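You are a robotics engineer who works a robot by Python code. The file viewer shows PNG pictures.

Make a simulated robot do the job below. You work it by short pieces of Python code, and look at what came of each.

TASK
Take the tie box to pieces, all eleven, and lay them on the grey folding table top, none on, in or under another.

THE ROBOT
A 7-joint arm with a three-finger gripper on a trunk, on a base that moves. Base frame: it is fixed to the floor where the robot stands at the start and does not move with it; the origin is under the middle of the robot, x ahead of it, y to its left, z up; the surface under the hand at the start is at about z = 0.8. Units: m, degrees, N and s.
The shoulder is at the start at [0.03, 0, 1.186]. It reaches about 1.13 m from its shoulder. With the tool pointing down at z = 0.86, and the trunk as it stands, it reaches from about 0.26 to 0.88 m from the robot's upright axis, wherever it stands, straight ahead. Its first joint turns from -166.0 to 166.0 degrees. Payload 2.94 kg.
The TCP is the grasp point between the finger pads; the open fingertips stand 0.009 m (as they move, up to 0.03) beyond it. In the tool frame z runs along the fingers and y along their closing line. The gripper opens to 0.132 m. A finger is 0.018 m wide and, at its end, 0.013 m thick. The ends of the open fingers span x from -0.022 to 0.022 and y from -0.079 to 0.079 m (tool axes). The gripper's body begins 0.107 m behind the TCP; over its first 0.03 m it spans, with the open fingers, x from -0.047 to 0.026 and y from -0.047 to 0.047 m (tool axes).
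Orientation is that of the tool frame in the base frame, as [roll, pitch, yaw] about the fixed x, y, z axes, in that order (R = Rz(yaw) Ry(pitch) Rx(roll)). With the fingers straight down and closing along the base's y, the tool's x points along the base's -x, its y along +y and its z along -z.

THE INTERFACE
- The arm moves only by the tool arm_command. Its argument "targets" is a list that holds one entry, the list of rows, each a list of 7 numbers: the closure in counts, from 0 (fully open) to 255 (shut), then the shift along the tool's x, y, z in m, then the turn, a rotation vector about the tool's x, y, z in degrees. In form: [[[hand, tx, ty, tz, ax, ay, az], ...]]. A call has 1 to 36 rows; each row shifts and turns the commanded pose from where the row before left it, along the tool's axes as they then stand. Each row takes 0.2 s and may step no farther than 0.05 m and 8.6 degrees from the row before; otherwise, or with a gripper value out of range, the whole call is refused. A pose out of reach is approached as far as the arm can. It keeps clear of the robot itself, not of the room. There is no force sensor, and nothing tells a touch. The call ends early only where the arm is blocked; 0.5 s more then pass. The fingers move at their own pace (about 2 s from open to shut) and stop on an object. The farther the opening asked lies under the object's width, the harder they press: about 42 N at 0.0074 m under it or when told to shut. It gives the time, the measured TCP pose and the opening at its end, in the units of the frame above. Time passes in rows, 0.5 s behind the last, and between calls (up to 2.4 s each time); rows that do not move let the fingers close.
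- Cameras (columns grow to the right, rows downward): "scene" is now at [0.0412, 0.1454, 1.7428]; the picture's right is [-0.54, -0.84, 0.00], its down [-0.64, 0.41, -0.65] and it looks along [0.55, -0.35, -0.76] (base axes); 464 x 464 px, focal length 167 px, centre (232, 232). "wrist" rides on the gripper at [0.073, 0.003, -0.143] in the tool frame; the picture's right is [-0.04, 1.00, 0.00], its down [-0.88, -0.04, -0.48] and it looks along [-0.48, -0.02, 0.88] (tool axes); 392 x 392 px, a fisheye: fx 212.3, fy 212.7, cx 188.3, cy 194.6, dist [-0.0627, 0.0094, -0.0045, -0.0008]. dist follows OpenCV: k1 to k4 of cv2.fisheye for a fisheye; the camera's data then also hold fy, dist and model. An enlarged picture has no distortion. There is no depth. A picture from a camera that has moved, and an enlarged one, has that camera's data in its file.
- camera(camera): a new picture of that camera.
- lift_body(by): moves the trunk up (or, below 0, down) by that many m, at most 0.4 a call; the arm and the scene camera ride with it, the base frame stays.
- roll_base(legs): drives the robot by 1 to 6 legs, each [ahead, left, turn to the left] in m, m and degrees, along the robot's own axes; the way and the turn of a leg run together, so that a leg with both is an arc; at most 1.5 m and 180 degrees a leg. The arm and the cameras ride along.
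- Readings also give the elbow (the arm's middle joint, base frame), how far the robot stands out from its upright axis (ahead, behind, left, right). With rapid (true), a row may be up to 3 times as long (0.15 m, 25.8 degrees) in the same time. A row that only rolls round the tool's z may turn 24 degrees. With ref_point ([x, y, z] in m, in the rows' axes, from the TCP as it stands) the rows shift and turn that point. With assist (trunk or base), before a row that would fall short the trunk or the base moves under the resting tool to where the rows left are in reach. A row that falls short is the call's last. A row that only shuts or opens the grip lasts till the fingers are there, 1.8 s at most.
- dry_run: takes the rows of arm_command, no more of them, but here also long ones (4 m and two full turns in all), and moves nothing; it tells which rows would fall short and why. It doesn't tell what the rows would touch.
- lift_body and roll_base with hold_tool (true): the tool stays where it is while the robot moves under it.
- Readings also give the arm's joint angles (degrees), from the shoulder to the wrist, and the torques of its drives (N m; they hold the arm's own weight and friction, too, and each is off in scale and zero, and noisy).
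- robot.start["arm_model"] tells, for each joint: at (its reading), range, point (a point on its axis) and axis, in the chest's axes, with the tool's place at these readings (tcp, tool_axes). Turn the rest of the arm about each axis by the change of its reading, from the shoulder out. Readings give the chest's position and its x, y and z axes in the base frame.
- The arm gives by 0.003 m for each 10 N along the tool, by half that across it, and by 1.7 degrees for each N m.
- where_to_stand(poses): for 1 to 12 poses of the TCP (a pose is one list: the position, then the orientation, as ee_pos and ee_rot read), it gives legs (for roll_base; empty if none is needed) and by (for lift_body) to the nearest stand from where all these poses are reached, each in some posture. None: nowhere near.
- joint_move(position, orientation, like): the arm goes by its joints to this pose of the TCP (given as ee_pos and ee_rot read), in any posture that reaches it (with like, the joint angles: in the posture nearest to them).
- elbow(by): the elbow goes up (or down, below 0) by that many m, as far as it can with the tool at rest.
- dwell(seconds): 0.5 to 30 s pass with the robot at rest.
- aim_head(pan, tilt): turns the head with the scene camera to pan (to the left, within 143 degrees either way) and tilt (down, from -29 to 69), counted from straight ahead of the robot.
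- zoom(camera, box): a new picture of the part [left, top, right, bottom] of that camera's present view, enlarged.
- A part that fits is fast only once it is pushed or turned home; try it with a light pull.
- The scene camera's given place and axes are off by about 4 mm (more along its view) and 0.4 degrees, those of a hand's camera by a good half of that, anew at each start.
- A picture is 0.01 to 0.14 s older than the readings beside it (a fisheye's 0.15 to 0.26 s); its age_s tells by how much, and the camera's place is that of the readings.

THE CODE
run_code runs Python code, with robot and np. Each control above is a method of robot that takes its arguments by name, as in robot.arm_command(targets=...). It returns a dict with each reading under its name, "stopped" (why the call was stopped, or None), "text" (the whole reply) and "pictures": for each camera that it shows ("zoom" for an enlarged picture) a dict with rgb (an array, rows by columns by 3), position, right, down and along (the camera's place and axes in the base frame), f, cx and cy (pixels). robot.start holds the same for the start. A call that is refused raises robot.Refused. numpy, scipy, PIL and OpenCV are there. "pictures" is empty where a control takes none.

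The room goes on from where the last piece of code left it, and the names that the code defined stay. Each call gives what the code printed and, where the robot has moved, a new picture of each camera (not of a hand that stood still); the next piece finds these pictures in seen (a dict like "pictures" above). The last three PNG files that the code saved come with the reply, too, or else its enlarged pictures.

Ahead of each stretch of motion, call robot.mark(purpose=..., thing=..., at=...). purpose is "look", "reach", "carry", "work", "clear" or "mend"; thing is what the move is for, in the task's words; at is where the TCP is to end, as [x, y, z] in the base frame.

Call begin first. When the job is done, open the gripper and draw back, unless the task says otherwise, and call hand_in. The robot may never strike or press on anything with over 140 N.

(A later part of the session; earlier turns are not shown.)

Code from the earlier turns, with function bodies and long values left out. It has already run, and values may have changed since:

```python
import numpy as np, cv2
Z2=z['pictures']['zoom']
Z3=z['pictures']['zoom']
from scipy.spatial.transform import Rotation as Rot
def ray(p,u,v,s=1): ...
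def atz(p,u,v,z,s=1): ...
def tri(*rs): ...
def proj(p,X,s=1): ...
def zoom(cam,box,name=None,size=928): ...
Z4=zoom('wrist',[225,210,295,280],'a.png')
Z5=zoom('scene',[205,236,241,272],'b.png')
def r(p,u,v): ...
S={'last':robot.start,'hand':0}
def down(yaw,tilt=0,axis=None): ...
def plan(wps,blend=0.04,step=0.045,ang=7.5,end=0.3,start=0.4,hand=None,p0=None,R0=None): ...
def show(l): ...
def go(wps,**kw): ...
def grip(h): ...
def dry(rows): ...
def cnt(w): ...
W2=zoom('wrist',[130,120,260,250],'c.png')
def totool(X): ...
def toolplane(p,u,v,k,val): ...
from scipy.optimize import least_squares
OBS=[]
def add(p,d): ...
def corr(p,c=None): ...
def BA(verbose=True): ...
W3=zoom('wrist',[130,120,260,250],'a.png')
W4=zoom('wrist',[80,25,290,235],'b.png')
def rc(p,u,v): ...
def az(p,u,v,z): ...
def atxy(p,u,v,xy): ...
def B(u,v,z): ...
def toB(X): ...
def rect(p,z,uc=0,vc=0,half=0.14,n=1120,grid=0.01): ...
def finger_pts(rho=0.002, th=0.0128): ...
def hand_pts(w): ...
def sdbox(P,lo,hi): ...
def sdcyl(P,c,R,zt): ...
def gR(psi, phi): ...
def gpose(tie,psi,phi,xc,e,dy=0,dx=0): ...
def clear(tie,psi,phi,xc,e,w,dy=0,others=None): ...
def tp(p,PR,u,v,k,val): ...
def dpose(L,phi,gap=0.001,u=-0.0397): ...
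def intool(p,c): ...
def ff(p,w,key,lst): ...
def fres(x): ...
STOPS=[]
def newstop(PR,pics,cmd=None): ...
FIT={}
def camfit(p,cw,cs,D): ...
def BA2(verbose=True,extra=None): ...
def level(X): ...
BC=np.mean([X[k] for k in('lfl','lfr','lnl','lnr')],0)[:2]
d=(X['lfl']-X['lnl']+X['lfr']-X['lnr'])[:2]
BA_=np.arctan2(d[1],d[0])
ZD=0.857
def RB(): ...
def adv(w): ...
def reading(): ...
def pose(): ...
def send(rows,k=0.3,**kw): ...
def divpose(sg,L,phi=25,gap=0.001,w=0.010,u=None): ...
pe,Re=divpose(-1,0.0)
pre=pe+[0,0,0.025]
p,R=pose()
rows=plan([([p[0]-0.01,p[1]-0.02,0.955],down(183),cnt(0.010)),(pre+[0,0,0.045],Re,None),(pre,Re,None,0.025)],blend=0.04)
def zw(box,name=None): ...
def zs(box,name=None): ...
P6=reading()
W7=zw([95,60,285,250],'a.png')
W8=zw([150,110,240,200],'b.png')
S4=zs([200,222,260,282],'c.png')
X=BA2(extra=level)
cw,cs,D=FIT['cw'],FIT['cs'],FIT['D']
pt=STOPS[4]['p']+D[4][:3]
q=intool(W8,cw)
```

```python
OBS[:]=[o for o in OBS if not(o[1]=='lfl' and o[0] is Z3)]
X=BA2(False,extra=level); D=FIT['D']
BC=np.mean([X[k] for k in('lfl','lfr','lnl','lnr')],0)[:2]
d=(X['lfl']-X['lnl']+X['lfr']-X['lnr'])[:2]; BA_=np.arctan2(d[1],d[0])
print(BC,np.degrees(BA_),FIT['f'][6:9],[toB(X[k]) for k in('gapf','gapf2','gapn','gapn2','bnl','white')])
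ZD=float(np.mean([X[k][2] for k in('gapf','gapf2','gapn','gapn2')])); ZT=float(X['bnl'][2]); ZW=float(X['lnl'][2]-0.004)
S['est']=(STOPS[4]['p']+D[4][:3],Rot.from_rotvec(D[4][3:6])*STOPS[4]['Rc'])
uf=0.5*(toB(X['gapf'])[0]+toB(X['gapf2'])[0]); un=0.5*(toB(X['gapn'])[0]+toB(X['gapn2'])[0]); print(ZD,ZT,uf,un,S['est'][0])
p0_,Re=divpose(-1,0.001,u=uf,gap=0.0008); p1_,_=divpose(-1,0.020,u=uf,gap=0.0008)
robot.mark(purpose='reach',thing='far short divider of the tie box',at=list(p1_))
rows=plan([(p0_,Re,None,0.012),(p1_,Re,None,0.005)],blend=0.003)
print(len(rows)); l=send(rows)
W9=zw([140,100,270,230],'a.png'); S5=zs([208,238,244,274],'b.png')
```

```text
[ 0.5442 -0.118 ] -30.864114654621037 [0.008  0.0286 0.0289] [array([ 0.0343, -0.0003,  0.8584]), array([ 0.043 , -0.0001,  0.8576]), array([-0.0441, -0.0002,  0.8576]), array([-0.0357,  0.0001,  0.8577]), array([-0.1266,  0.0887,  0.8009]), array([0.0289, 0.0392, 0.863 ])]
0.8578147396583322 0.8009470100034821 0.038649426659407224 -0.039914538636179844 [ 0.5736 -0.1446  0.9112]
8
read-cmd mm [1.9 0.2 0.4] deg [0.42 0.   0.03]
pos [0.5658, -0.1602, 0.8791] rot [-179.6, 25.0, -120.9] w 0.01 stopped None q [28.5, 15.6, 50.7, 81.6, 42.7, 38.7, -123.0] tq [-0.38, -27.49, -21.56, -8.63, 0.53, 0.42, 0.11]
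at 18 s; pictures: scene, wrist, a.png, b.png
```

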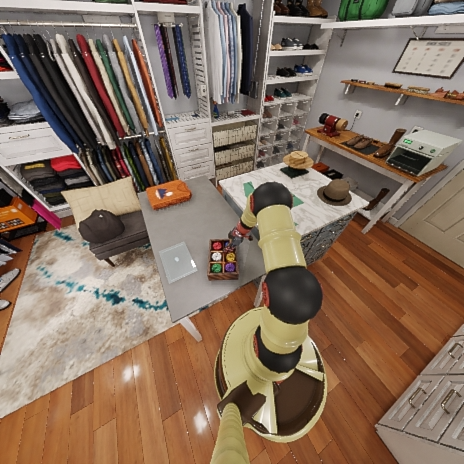

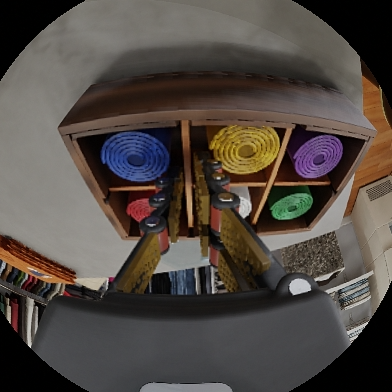

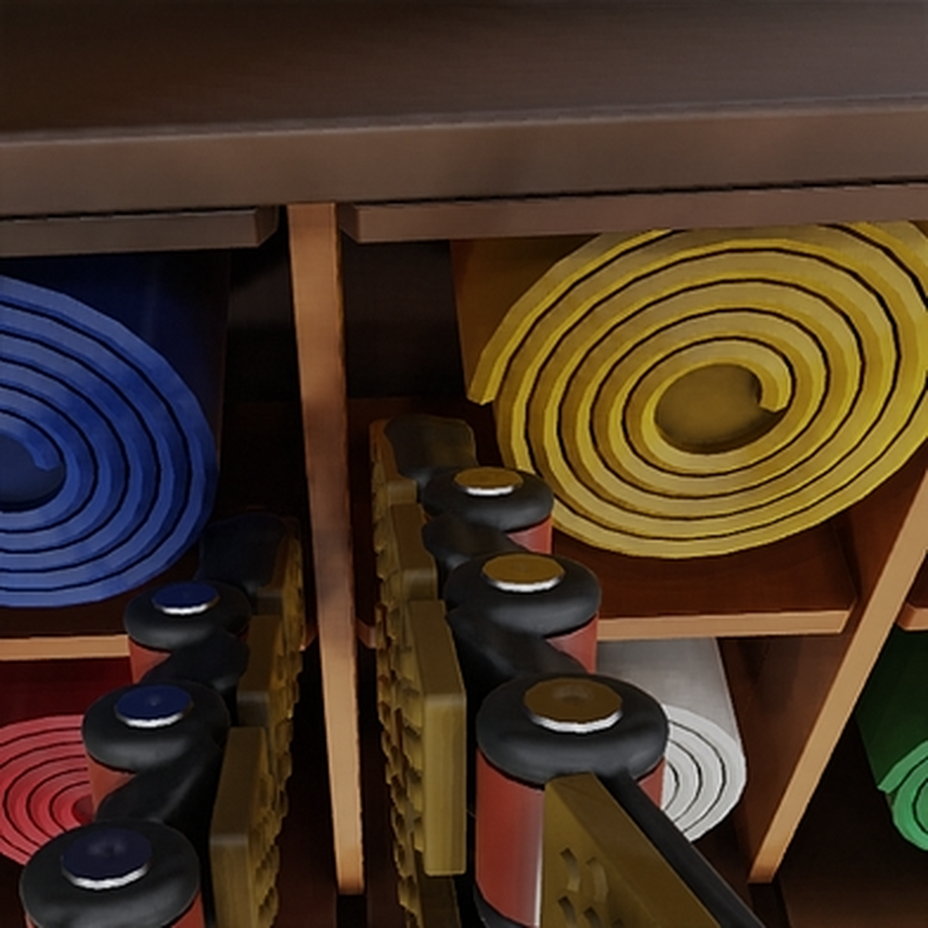

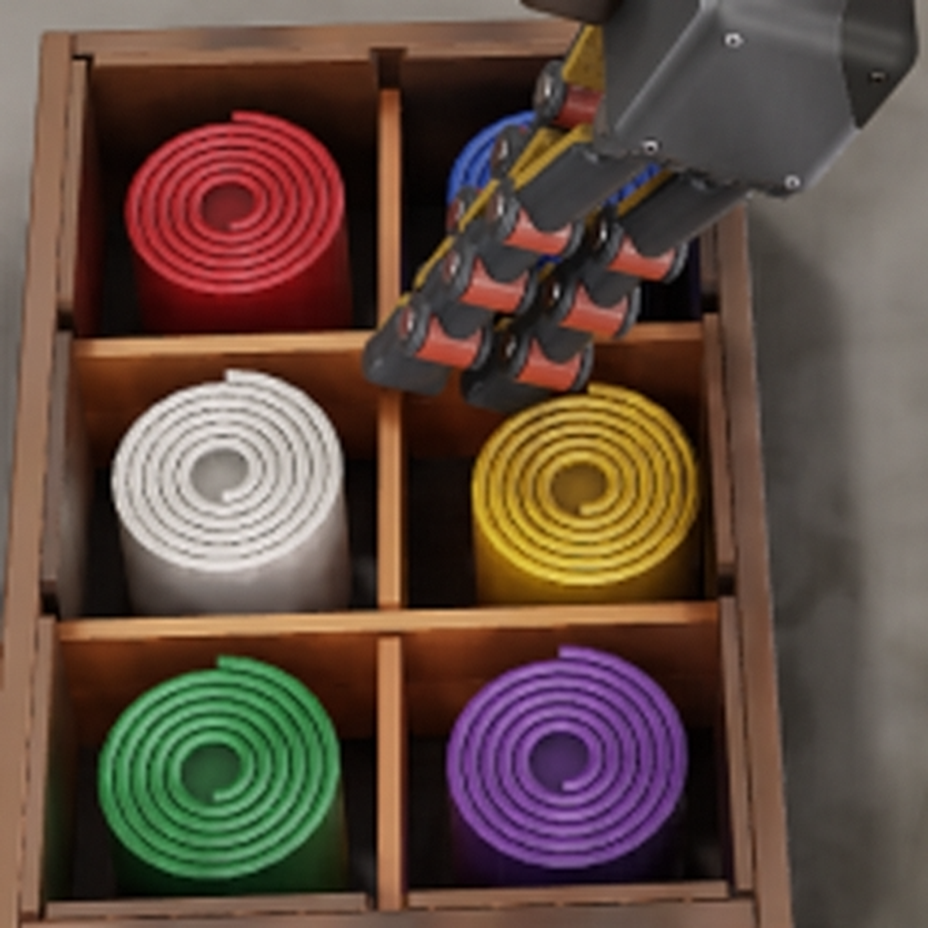

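```python
l=grip(255)
PG=pose(); print(l['text'])
p,R=pose()
robot.mark(purpose='carry',thing='far short divider of the tie box',at=list(p+[0,0,0.085]))
l=send(plan([(p+[0,0,0.03],R,None,0.012),(p+[0,0,0.085],R,None,0.02)],start=0.4,end=0.6))
S6=zs([195,215,265,285],'b.png'); W10=zw([95,60,285,250],'a.png')
```

```text
read-cmd mm [2.2 0.6 0.2] deg [0.13 0.   0.11]
pos [0.5666, -0.1598, 0.879] rot [-179.8, 25.0, -121.0] w 0.0048 stopped None q [28.5, 15.5, 50.8, 81.6, 42.8, 38.6, -123.1] tq [-0.47, -27.74, -21.44, -8.28, 0.47, 0.86, 0.02]
clock: 18.9
ee_pos: [0.5666, -0.1598, 0.879]
ee_rot: [-179.8, 25.0, -121.0]
grip_width: 0.0048
joint angles: [28.5, 15.5, 50.8, 81.6, 42.8, 38.6, -123.1]
joint torques: [-0.47, -27.74, -21.44, -8.28, 0.47, 0.86, 0.02]
elbow: [0.2792, -0.1354, 1.4548]
joints allow a turn about the tool's z of: [300.0, -50.0]
trunk travel left (down, up): [-0.25, 0.29]
robot x, y, heading: [-0.0021, -0.0012, 0.1]
stands out: [0.592, 0.27, 0.27, 0.318]
chest position: [0.0059, -0.0008, 1.1852]
chest axes: [[1.0, 0.0, -0.0047], [0.0, 1.0, 0.0011], [0.0047, -0.0011, 1.0]]
head pan, tilt: [-32.7, 49.0]
read-cmd mm [-1.   1.2  1. ] deg [ 0.15  0.1  -0.01]
pos [0.5641, -0.159, 0.9649] rot [-179.7, 24.9, -120.9] w 0.0048 stopped None q [28.4, 8.6, 46.1, 85.6, 37.1, 44.5, -115.6] tq [-0.13, -26.39, -22.87, -11.41, 0.76, 0.47, -0.03]
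at 21 s; pictures: scene, wrist, b.png, a.png
```

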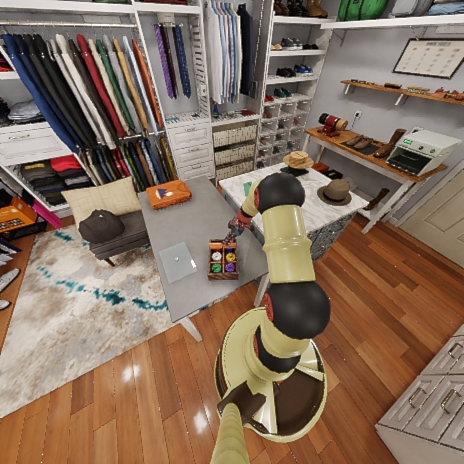

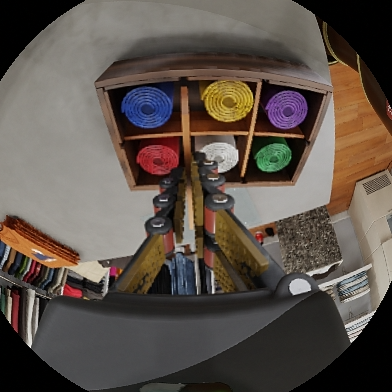

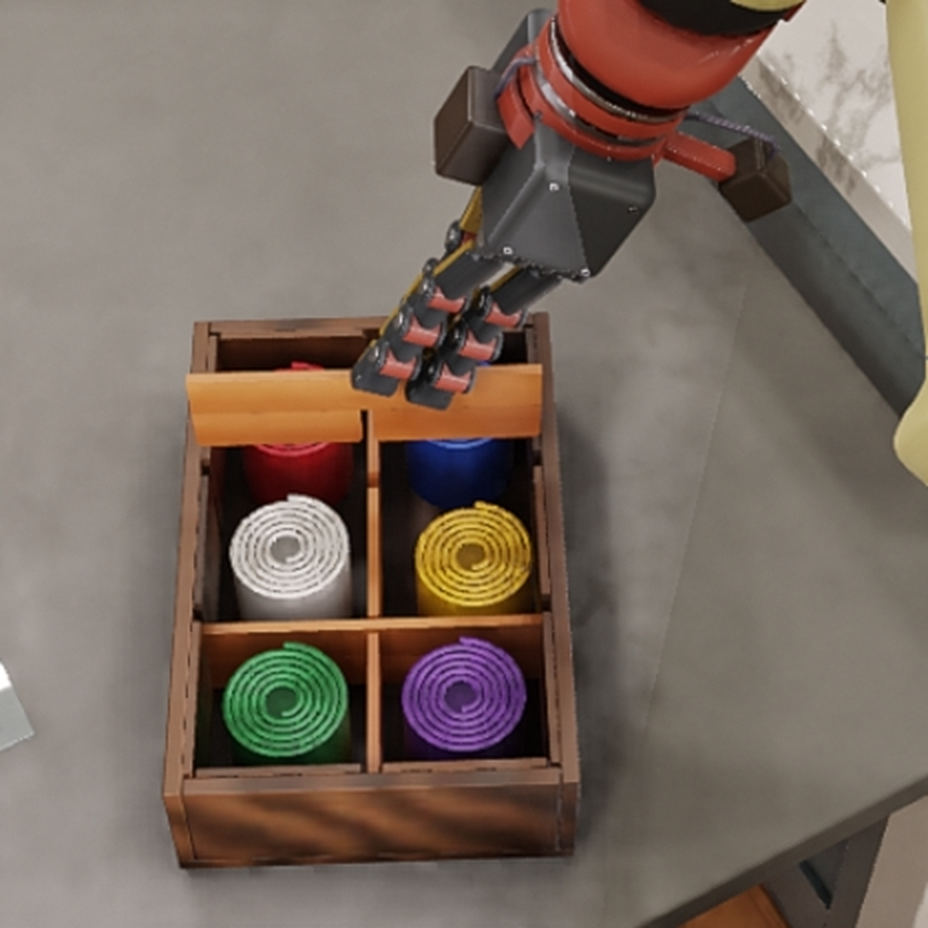

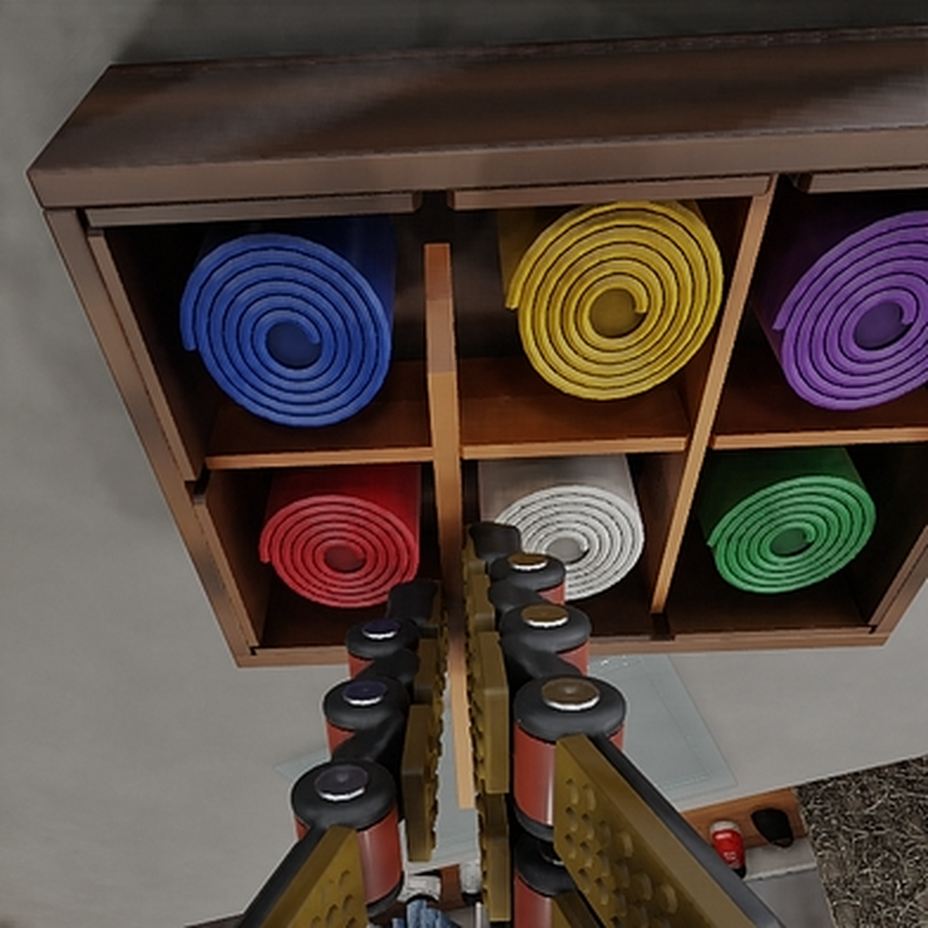

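```python
def wt(p,u,v,k,val):
    o,d=ray(intool(p,FIT['cw']),u,v,p['s']); return o+d*(val-o[k])/d[k]
Rphi=Rot.from_euler('y',-25,degrees=True)
for n,a in[('top lead',(437,244)),('bot lead',(441,373)),('top trail',(467,807))]:
    t=wt(W10,*a,1,0); print(n,t,Rphi.apply(t))
print('thumb corner',Rphi.apply([0.009,0,adv(0.005)-0.001]))
def sc(p,u,v,z):
    o,d=ray(corr(p,FIT['cs']),u,v,p['s']); return o+d*(z-o[2])/d[2]
for n,a in [('nl',(272,835)),('nr',(815,548)),('fr',(441,80)),('fl',(90,172))]: print(n,sc(Z2,*a,ZT))
for z in(0.85,0.9,0.95): print('island',z,sc(Z2,512,108,z),sc(Z2,803,447,z))
print(wt(W10,441,373,1,0), 'base z of bottom',(pose()[0]+pose()[1].apply(wt(W10,441,373,1,0)))[2]-0.085-ZT)
```

```text
top lead [0.0768 0.     0.0017] [0.0689 0.     0.034 ]
bot lead [ 0.0585  0.     -0.0114] [0.0579 0.     0.0144]
top trail [-0.1041  0.      0.0879] [-0.1315  0.      0.0357]
thumb corner [-0.0031  0.      0.0279]
nl [0.3814 0.2786 0.8009]
nr [ 0.3263 -0.3879  0.8009]
fr [ 1.5287 -0.4922  0.8009]
fl [1.5943 0.1769 0.8009]
island 0.85 [ 1.2933 -0.525   0.85  ] [ 0.4261 -0.4473  0.85  ]
island 0.9 [ 1.2229 -0.4875  0.9   ] [ 0.4046 -0.4141  0.9   ]
island 0.95 [ 1.1525 -0.4499  0.95  ] [ 0.383  -0.3809  0.95  ]
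[ 0.0585  0.     -0.0114] base z of bottom 0.06388191118515374
at 21 s; pictures: none, as the robot has not moved
```

```python
def scu(p,u,v,uu):
    o,d=ray(corr(p,FIT['cs']),u,v,p['s']); a=toB(o); b=toB(o+d)-a; return a+b*(uu-a[0])/b[0]
for a in[(187,375),(542,365),(196,447),(541,437)]: print(scu(S6,*a,uf-0.0025))
for a in[(187,375),(542,365)]: print('back',scu(S6,*a,uf+0.0025))
print('floor',scu(S5,250,895,-0.1165)); 
# plate frame: origin bottom-edge centre; axes as the untilted tool (x along plate, y normal, z down in plane)
def plate_from(PGr,u,v,psi):
    p,R=PGr; Rp=RB()*gR(psi,0); return R.inv().apply(B(u,v,ZT+0.008)-p),R.inv()*Rp
def plate_pose(PL,org,yaw,lean):
    """lean>0: hand leans to the thumb side"""
    Rp=down(yaw)*Rot.from_euler('x',-lean,degrees=True)
    R=Rp*PL[1].inv(); return np.array(org)-R.apply(PL[0]),R
PL=plate_from(PG,uf,0,-90); print(PL[0],PL[1].as_euler('xyz',degrees=True))
YB=180+np.degrees(BA_)
GAM=27
def lay_wps(PL,org,yaw0,yaw1,lean=90-GAM,hi=0.11):
    p,R=pose(); o0=p+R.apply(PL[0]); org=np.array(org); w=[]
    for f in(0.25,0.5,0.75,1.0):
        o=o0+(org-o0)*f; o[2]=ZT+[hi+0.005,hi+0.005,hi-0.015,0.045][int(f*4)-1]
        w.append((*plate_pose(PL,o,yaw0+(yaw1-yaw0)*f,lean*f**1.5),None))
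    return w
org=B(0.33,0.30,ZT+0.0025*np.cos(np.radians(GAM))+0.001); print(org)
pf,Rf=plate_pose(PL,org,YB,90-GAM); print(pf,Rf.as_matrix().T)
def lowest(p,R,w):
    P=hand_pts(w)+[0,0,adv(w)]; body=np.array([[x,y,z] for x in(-.047,.047) for y in(-.05,.05) for z in(-.107,-.18)]+[[x,y,z] for x in(.058,.09) for y in(-.016,.022) for z in(-.135,-.175)])
    return round((R.apply(P)+p)[:,2].min()-ZT,4),round((R.apply(body)+p)[:,2].min()-ZT,4)
print(lowest(pf,Rf,0.005),lowest(pf,Rf,0.012))
wps=lay_wps(PL,org,YB+90,YB)+[(pf,Rf,None,0.02)]
rows=plan(wps,blend=0.05,end=0.25); dry(rows)
```

```text
[0.0361 0.0792 0.9483]
[ 0.0361 -0.0787  0.9484]
[0.0361 0.0806 0.8931]
[ 0.0361 -0.0793  0.8931]
back [0.0411 0.0801 0.9417]
back [ 0.0411 -0.0791  0.9418]
floor [-0.1165  0.0303  0.8735]
[0.0065 0.0011 0.0741] [-0.1814 24.9997 -0.1204]
[ 0.9813 -0.0298  0.8042]
[ 0.9273 -0.0706  0.8351] [[-0.5846  0.7885 -0.1912]
 [ 0.2356  0.3905  0.89  ]
 [ 0.7764  0.4752 -0.414 ]]
(np.float64(0.0086), np.float64(0.025)) (np.float64(0.0051), np.float64(0.025))
19 every row is in reach
at 21 s; pictures: scene, wrist
```

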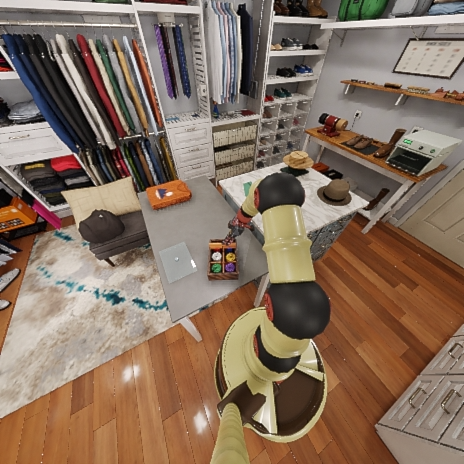

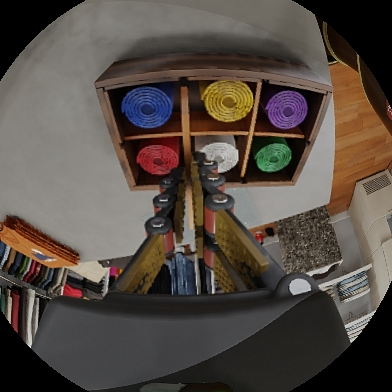

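```python
robot.mark(purpose='carry',thing='far short divider of the tie box',at=list(pf))
l=send(rows)
S7=zs([160,185,230,255],'b.png'); W11=zw([95,60,285,250],'a.png')
```

```text
read-cmd mm [-0.7  1.3  0.2] deg [-0.28  0.14 -0.04]
pos [0.9266, -0.0693, 0.8353] rot [114.7, 11.0, 126.7] w 0.0048 stopped None q [16.1, 58.7, 38.1, 42.1, 106.2, 44.8, -58.7] tq [-1.11, -40.82, -24.75, -13.03, 1.11, 1.64, -0.02]
at 25 s; pictures: scene, wrist, b.png, a.png
```

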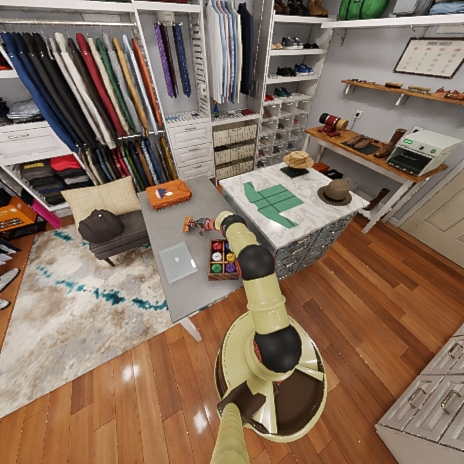

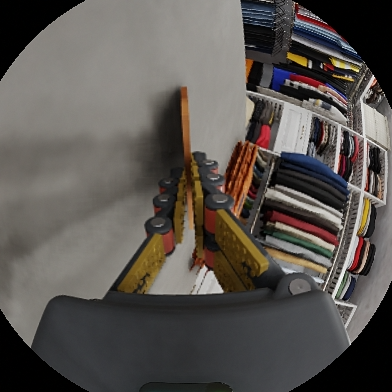

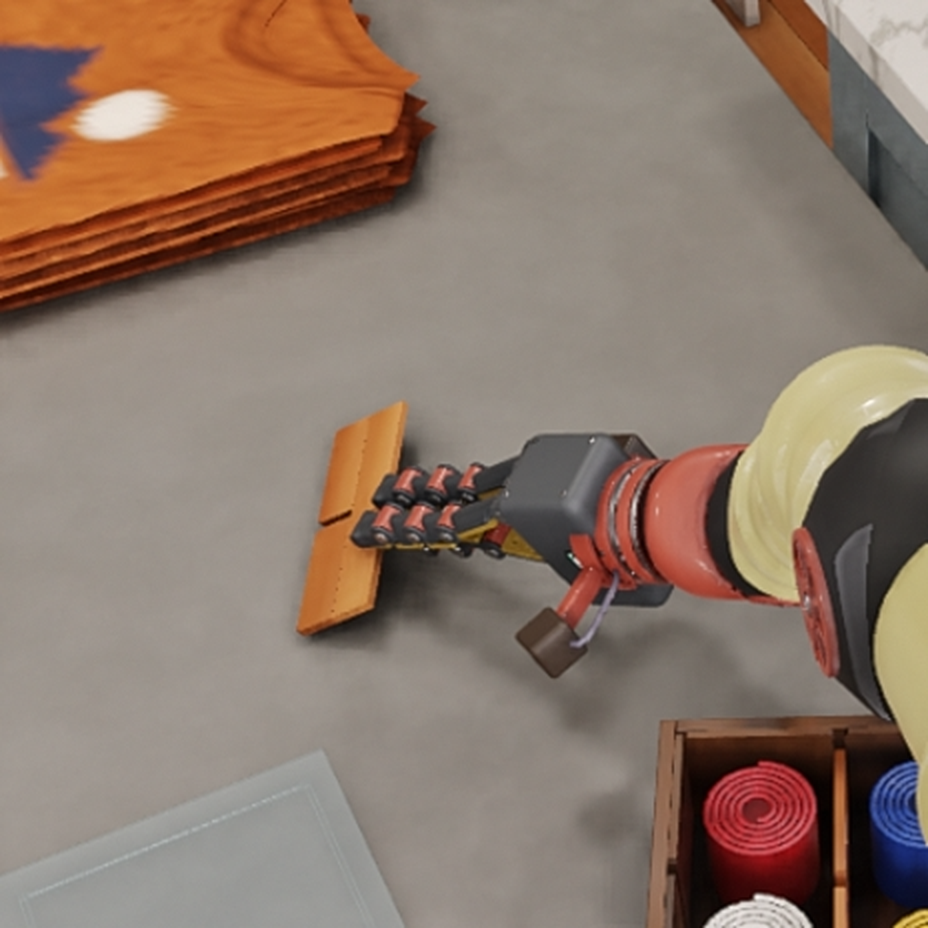

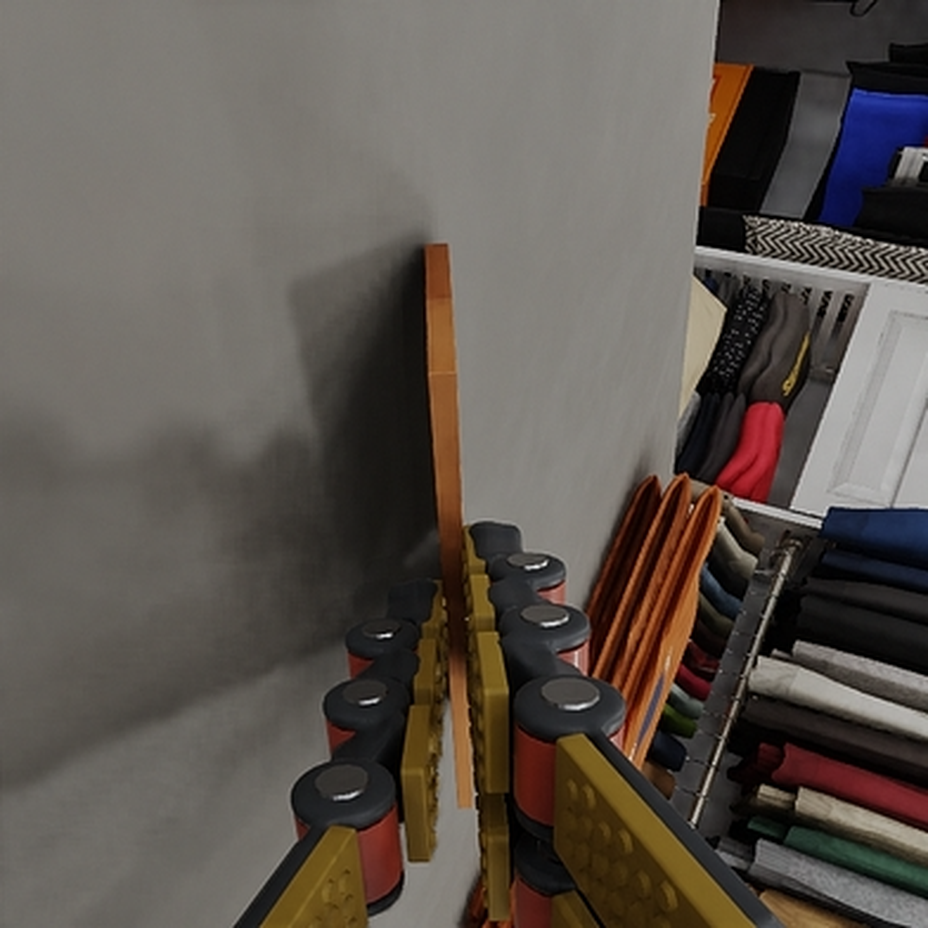

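```python
def vdir(): return B(0,1,0)-B(0,0,0)
def udir(): return B(1,0,0)-B(0,0,0)
p,R=pose()
pe,Re=divpose(1,0.001,u=un,gap=0.0008); pre=pe+[0,0,0.025]
a=p-vdir()*0.035; b=p-vdir()*0.045+[0,0,0.07]
Rm=plate_pose(PL,[0,0,0],YB,40)[1]
Rm2=down(YB-30)*Rot.from_euler('y',-25,degrees=True)
rowsA=plan([(a,R,cnt(0.013),0.02),(b,R,None,0.04)],blend=0.012,end=0.8)
rowsB=plan([([0.74,-0.10,1.0],Rm2,cnt(0.010)),(pre+[0,0,0.05],Re,None),(pre,Re,None,0.025)],p0=b,R0=R,blend=0.05,start=0.8)
dry(rowsA+rowsB)
robot.mark(purpose='clear',thing='far short divider of the tie box',at=list(b))
send([[float(cnt(0.013)),0,0,0,0,0,0]]+rowsA)
S8=zs([160,185,230,255],'b.png')
```

```text
26 every row is in reach
read-cmd mm [-1.3 -0.4  2.3] deg [-0.09  0.14  0.06]
pos [0.9027, -0.1092, 0.9075] rot [114.8, 10.9, 126.7] w 0.0129 stopped None q [19.7, 48.2, 40.0, 49.4, 101.8, 46.8, -56.2] tq [-1.03, -38.48, -25.65, -12.65, 1.16, 1.55, 0.02]
at 28 s; pictures: scene, wrist, b.png
```

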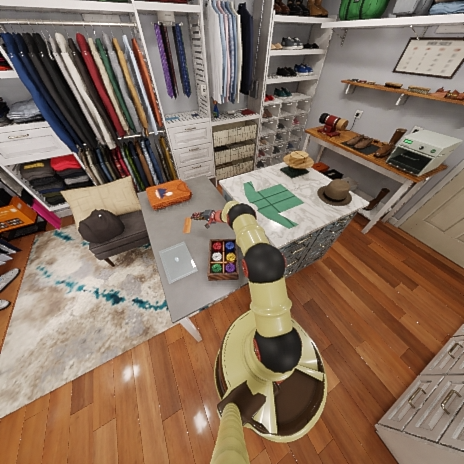

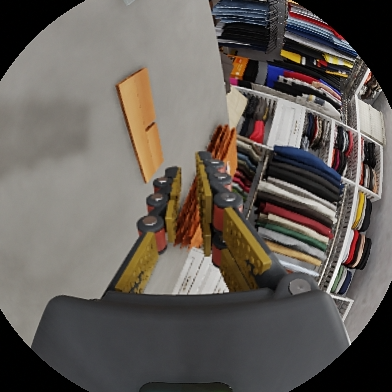

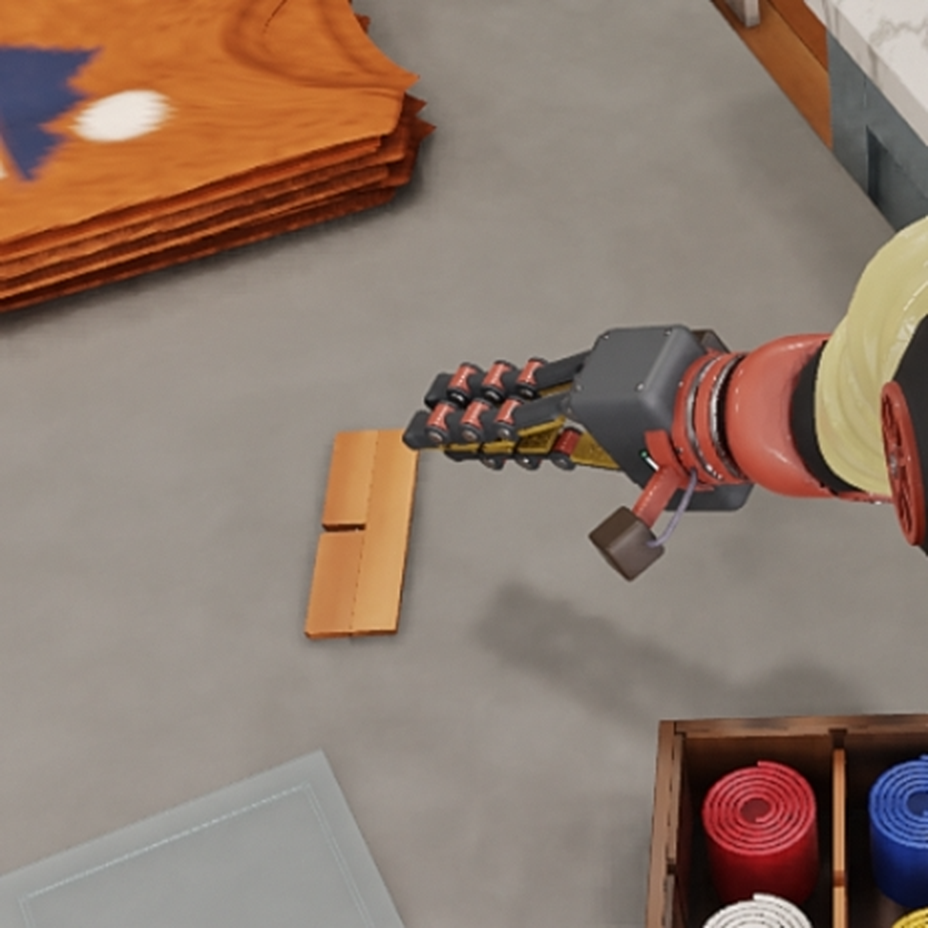

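```python
robot.mark(purpose='reach',thing='near short divider of the tie box',at=list(pre))
rowsB=plan([([0.74,-0.10,1.0],Rm2,237),(pre+[0,0,0.05],Re,None),(pre,Re,None,0.025)],blend=0.05,start=0.6)
l=send(rowsB)
P7=reading()
W12=zw([95,60,285,250],'a.png'); W13=zw([150,110,240,200],'b.png'); S9=zs([195,222,255,282],'c.png')
```

```text
read-cmd mm [0.8 1.6 0.5] deg [ 0.15 -0.   -0.33]
pos [0.5145, -0.0897, 0.9131] rot [-179.7, 25.0, 59.5] w 0.0101 stopped None q [-0.6, 34.8, 7.8, 110.1, -30.6, 45.0, 146.3] tq [-0.19, -29.68, -18.42, -8.17, -0.17, 0.81, -0.02]
at 34 s; pictures: scene, wrist, a.png, b.png, c.png
```

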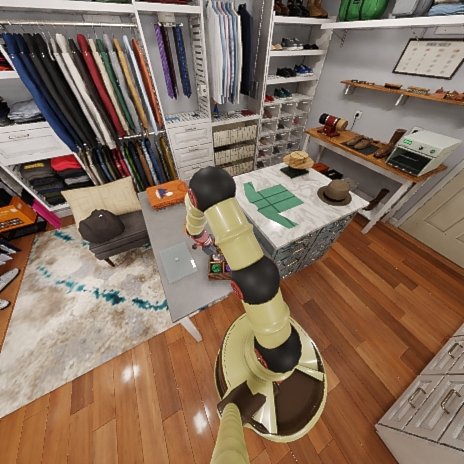

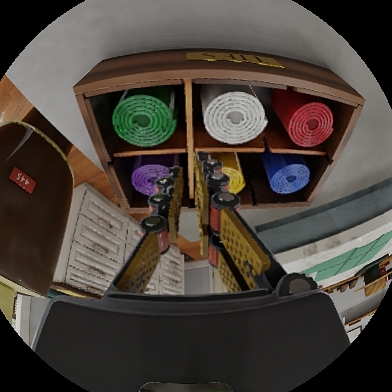

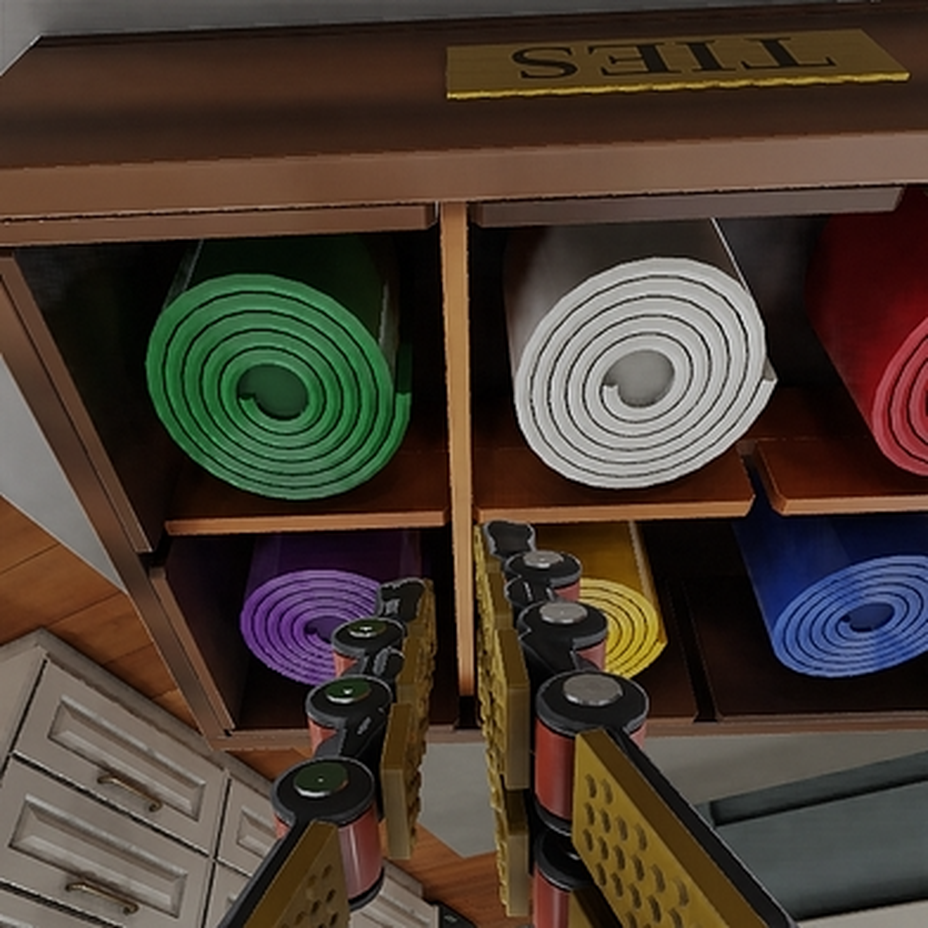

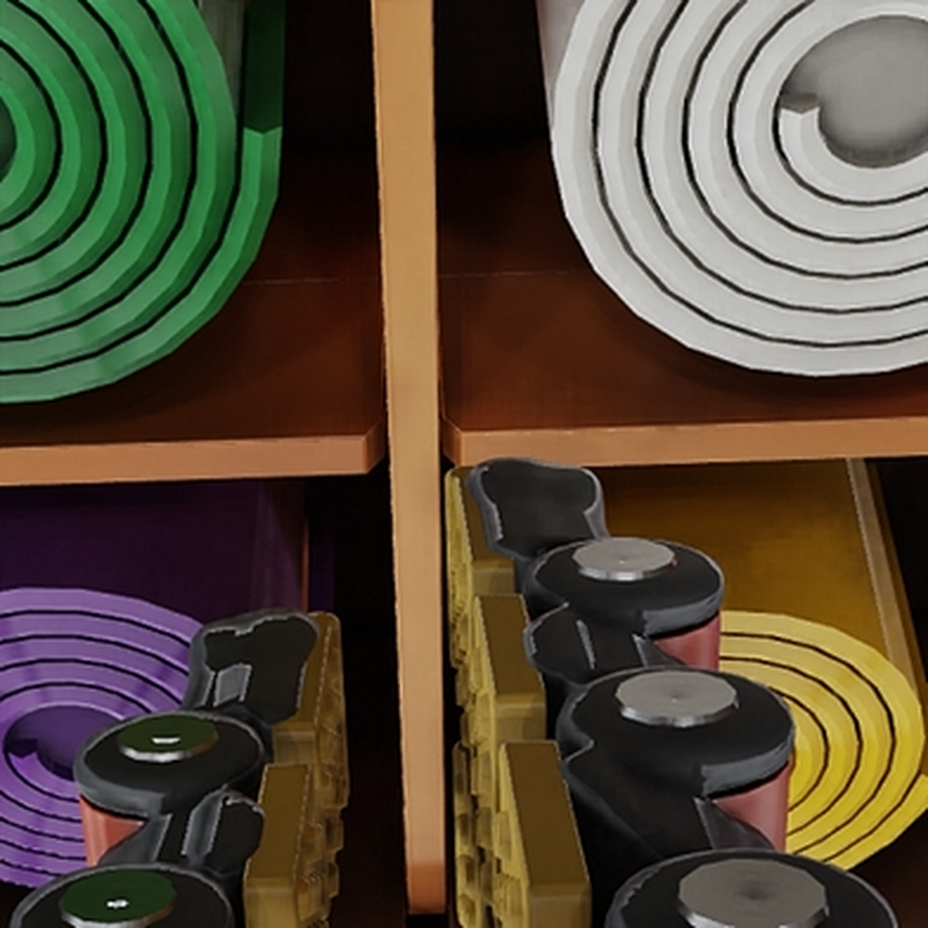

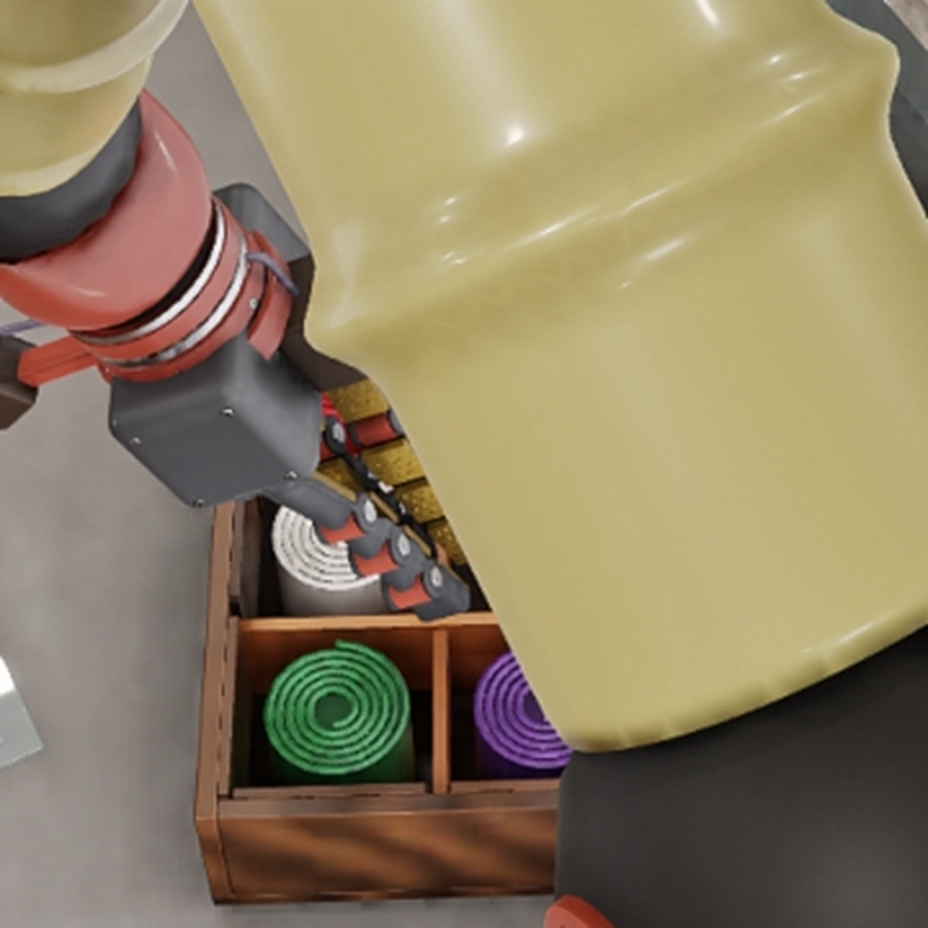

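```python
def locate(obs,X):
    p,R=pose()
    def res(x):
        Rr=Rot.from_rotvec(x[3:])*R; e=[]
        for pic,k,uv in obs:
            Y=Rr.inv().apply((X[k] if isinstance(k,str) else k)-p-x[:3]); q=intool(pic,FIT['cw'])
            e+=list((proj(q,Y,pic['s'])-uv)/(pic['f']*pic['s'])*np.linalg.norm(Y-q['position'])/0.0004)
        return np.r_[e,x[:3]/0.0015,x[3:]/np.radians(0.25)]
    so=least_squares(res,np.zeros(6),x_scale=0.001,loss='soft_l1')
    print('shift mm',np.round(so.x[:3]*1000,1),'deg',np.round(np.degrees(so.x[3:]),2),'res',np.round(res(so.x),1))
    return p+so.x[:3],Rot.from_rotvec(so.x[3:])*R
S['est']=locate([(W13,'gapn',(366,453)),(W13,'gapn2',(462,450)),(W13,'green',(280,128)),(W12,'white',(776,379)),(W12,'gapf',(751,506)),(W12,'gapf2',(784,505))],X)
p,R=pose()
def wz(pic,u,v,z):
    p,R=pose(); o,d=ray(intool(pic,FIT['cw']),u,v,pic['s']); o=p+R.apply(o); d=R.apply(d); return o+d*(z-o[2])/d[2]
for a in[(372,10),(431,10),(386,450),(442,450),(408,860),(445,860)]: print(toB(wz(W13,*a,ZD)))
un2=np.mean([toB(wz(W13,*a,ZD))[0] for a in[(378,200),(435,200),(386,450),(442,450)]]); print(un2)
p0_,Re=divpose(1,0.001,u=un2,gap=0.0008); p1_,_=divpose(1,0.0195,u=un2,gap=0.0008)
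robot.mark(purpose='reach',thing='near short divider of the tie box',at=list(p1_))
l=send(plan([(p0_,Re,None,0.012),(p1_,Re,None,0.005)],blend=0.003))
W14=zw([140,100,270,230],'a.png')
```

```text
shift mm [-1.7  0.9  0. ] deg [ 0.05 -0.03 -0.14] res [ 1.2 -0.2 -2.  -0.7 -0.3  0.4  2.2 -0.  -0.6  1.6 -0.2 -0.5 -1.1  0.6
  0.   0.2 -0.1 -0.5]
[-0.0417  0.0466  0.8578]
[-0.0369  0.0464  0.8578]
[-0.0425  0.0002  0.8578]
[-0.037  -0.0001  0.8578]
[-0.0426 -0.0673  0.8578]
[-0.0379 -0.0675  0.8578]
-0.03962903520909749
read-cmd mm [ 2.1 -1.3  0.1] deg [-0.31 -0.3  -0.24]
pos [0.5255, -0.0769, 0.879] rot [179.8, 25.3, 59.4] w 0.0101 stopped None q [-2.2, 38.6, 9.1, 107.0, -31.3, 43.7, 149.2] tq [-0.95, -29.66, -18.08, -7.9, -0.27, 0.53, 0.05]
at 36 s; pictures: scene, wrist, a.png
```

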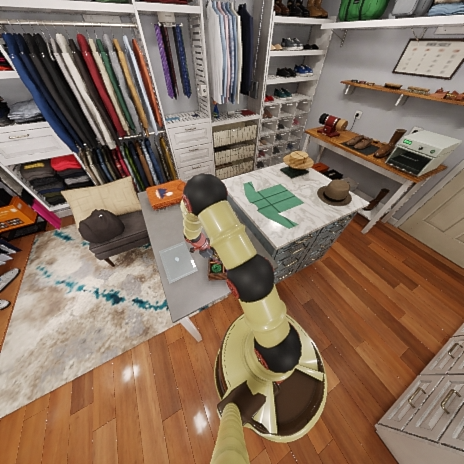

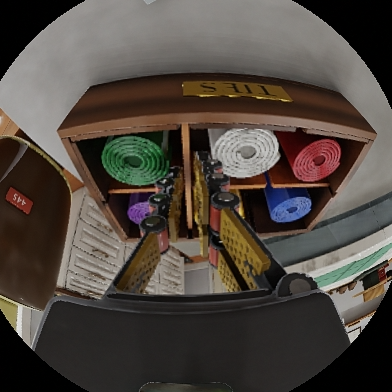

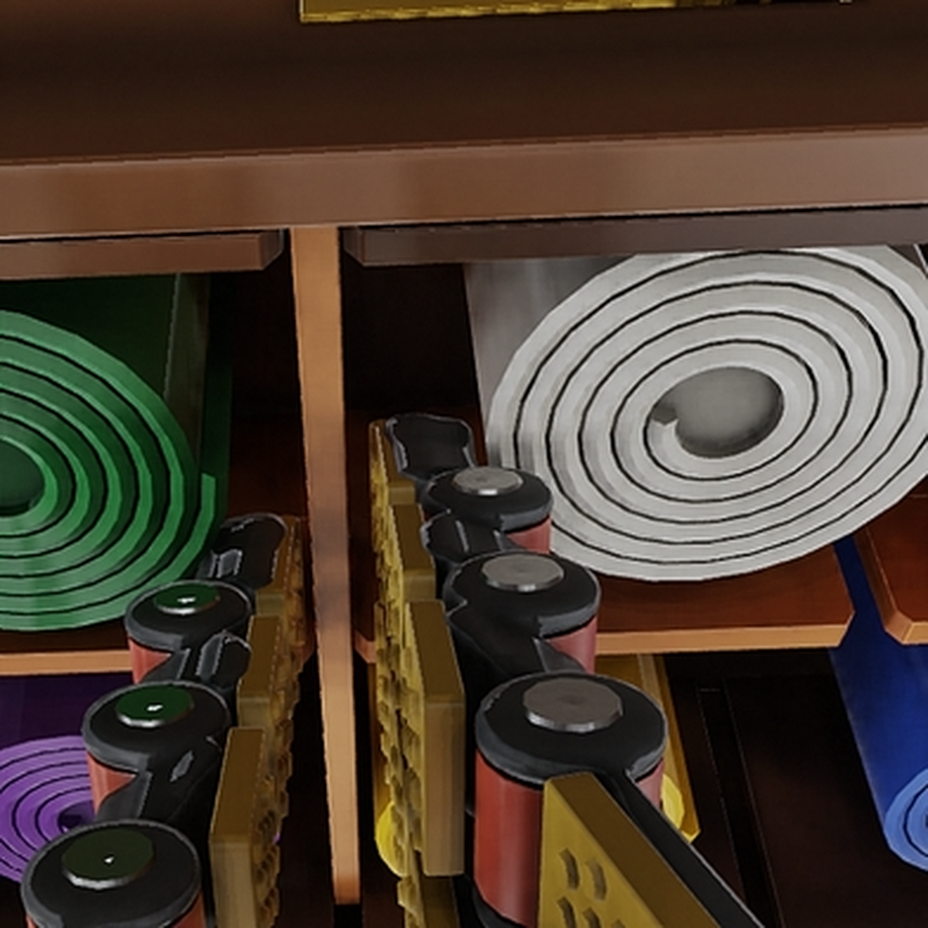

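```python
l=grip(255)
assert 0.003<l['grip_width']<0.007
PG=pose(); p,R=PG
PL=plate_from(PG,un2,0,90); PL=(np.array([PL[0][0],0,PL[0][2]]),Rot.from_euler('y',25,degrees=True)); print(PL[0])
org=B(0.35,0.205,ZT+0.003)
pf,Rf=plate_pose(PL,org,YB,90-GAM)
print('cam',toB(pf+Rf.apply([0.09,0.003,-0.16])),'wrist',toB(pf+Rf.apply([0,0,-0.2])),lowest(pf,Rf,0.013))
robot.mark(purpose='carry',thing='near short divider of the tie box',at=list(pf))
l=send(plan([(p+[0,0,0.03],R,None,0.012),(p+[0,0,0.085],R,None,0.025)],start=0.4,end=0.8))
rows=plan(lay_wps(PL,org,YB-90,YB)+[(pf,Rf,None,0.02)],blend=0.05,end=0.25,start=0.6); dry(rows)
W15=zw([95,60,285,250],'a.png')
```

```text
read-cmd mm [ 1.  -0.  -0.2] deg [-0.02 -0.21 -0.17]
pos [0.525, -0.076, 0.8788] rot [-180.0, 25.3, 59.4] w 0.0047 stopped None q [-2.2, 38.8, 9.1, 106.8, -31.2, 43.8, 149.1] tq [-0.01, -31.19, -19.9, -9.5, -0.57, 0.58, 0.03]
[0.0063 0.     0.0743]
cam [0.1751 0.0486 0.887 ] wrist [ 0.2398 -0.0189  0.918 ] (np.float64(0.0053), np.float64(0.0253))
read-cmd mm [-0.   0.5  0.6] deg [-0.11 -0.15 -0.12]
pos [0.5243, -0.0755, 0.9645] rot [179.9, 25.3, 59.4] w 0.0047 stopped None q [-2.3, 30.8, 6.5, 109.0, -27.5, 51.1, 143.6] tq [0.01, -28.77, -18.61, -9.27, -0.42, 0.87, 0.13]
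19 every row is in reach
at 38 s; pictures: scene, wrist, a.png
```

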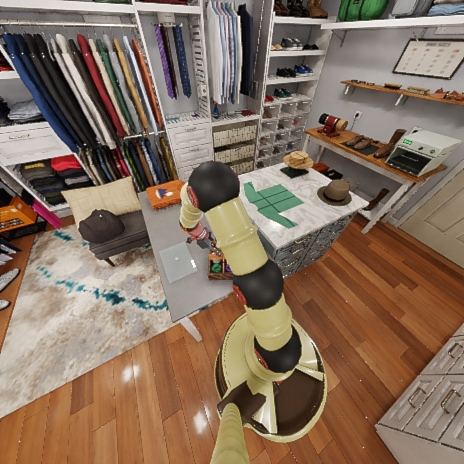

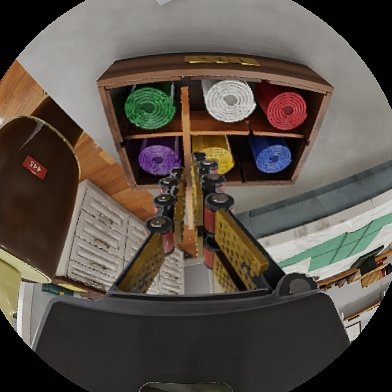

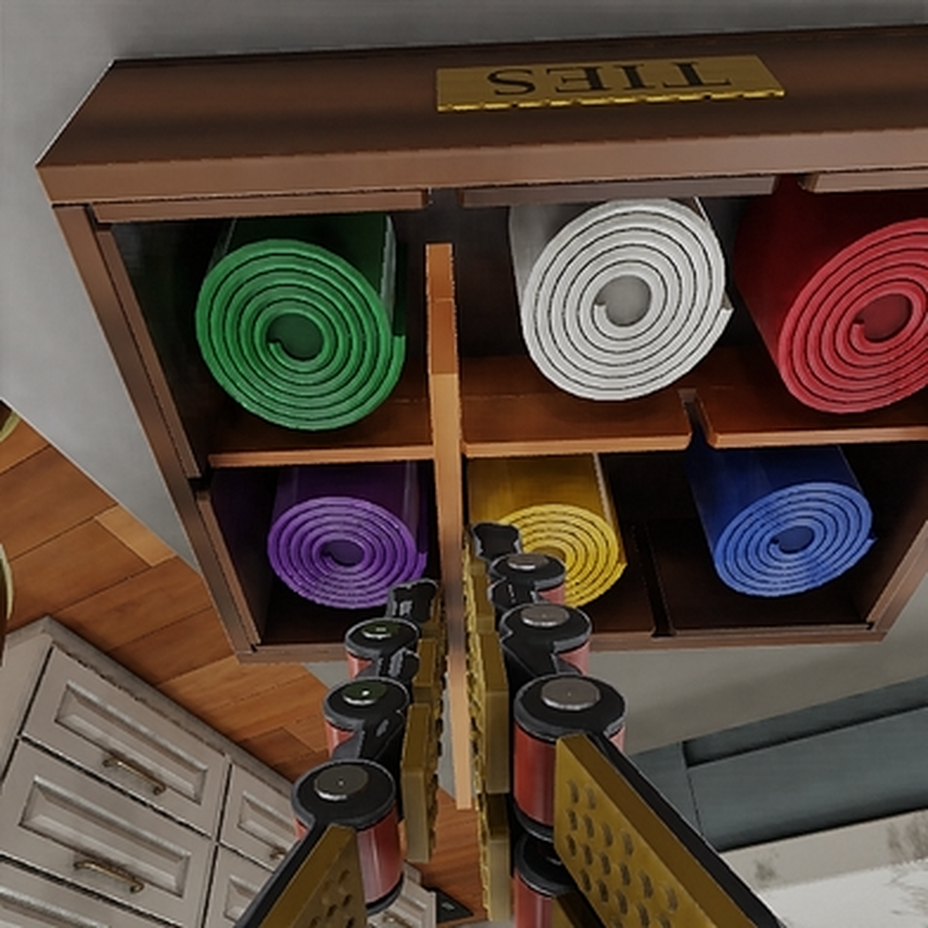

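```python
l=send(rows)
assert not l['stopped'] and l['grip_width']>0.003
p,R=pose()
a=p-vdir()*0.035; b=p-vdir()*0.045+[0,0,0.07]
robot.mark(purpose='clear',thing='near short divider of the tie box',at=list(b))
send([[float(cnt(0.0135)),0,0,0,0,0,0]]+plan([(a,R,cnt(0.0135),0.02),(b,R,None,0.04)],blend=0.012,end=0.8))
S10=zs([160,185,260,285],'b.png'); S11=zs([203,237,245,279],'a.png')
```

```text
read-cmd mm [ 2.1 -0.2  0.1] deg [-0.05 -0.13  0.13]
pos [0.8978, -0.1622, 0.8358] rot [114.7, 11.0, 126.4] w 0.0047 stopped None q [23.9, 56.1, 66.1, 3.0, -92.3, -48.6, 140.9] tq [-0.45, -38.48, -23.54, -13.49, 1.46, -0.97, 0.01]
read-cmd mm [-0.8 -1.7  0.8] deg [ 0.08 -0.18  0.13]
pos [0.8724, -0.2024, 0.9066] rot [114.8, 11.0, 126.3] w 0.0127 stopped None q [27.4, 44.2, 69.5, 10.5, -95.3, -51.5, 142.3] tq [0.23, -38.28, -24.74, -15.05, 1.66, -0.99, 0.1]
at 46 s; pictures: scene, wrist, b.png, a.png
```

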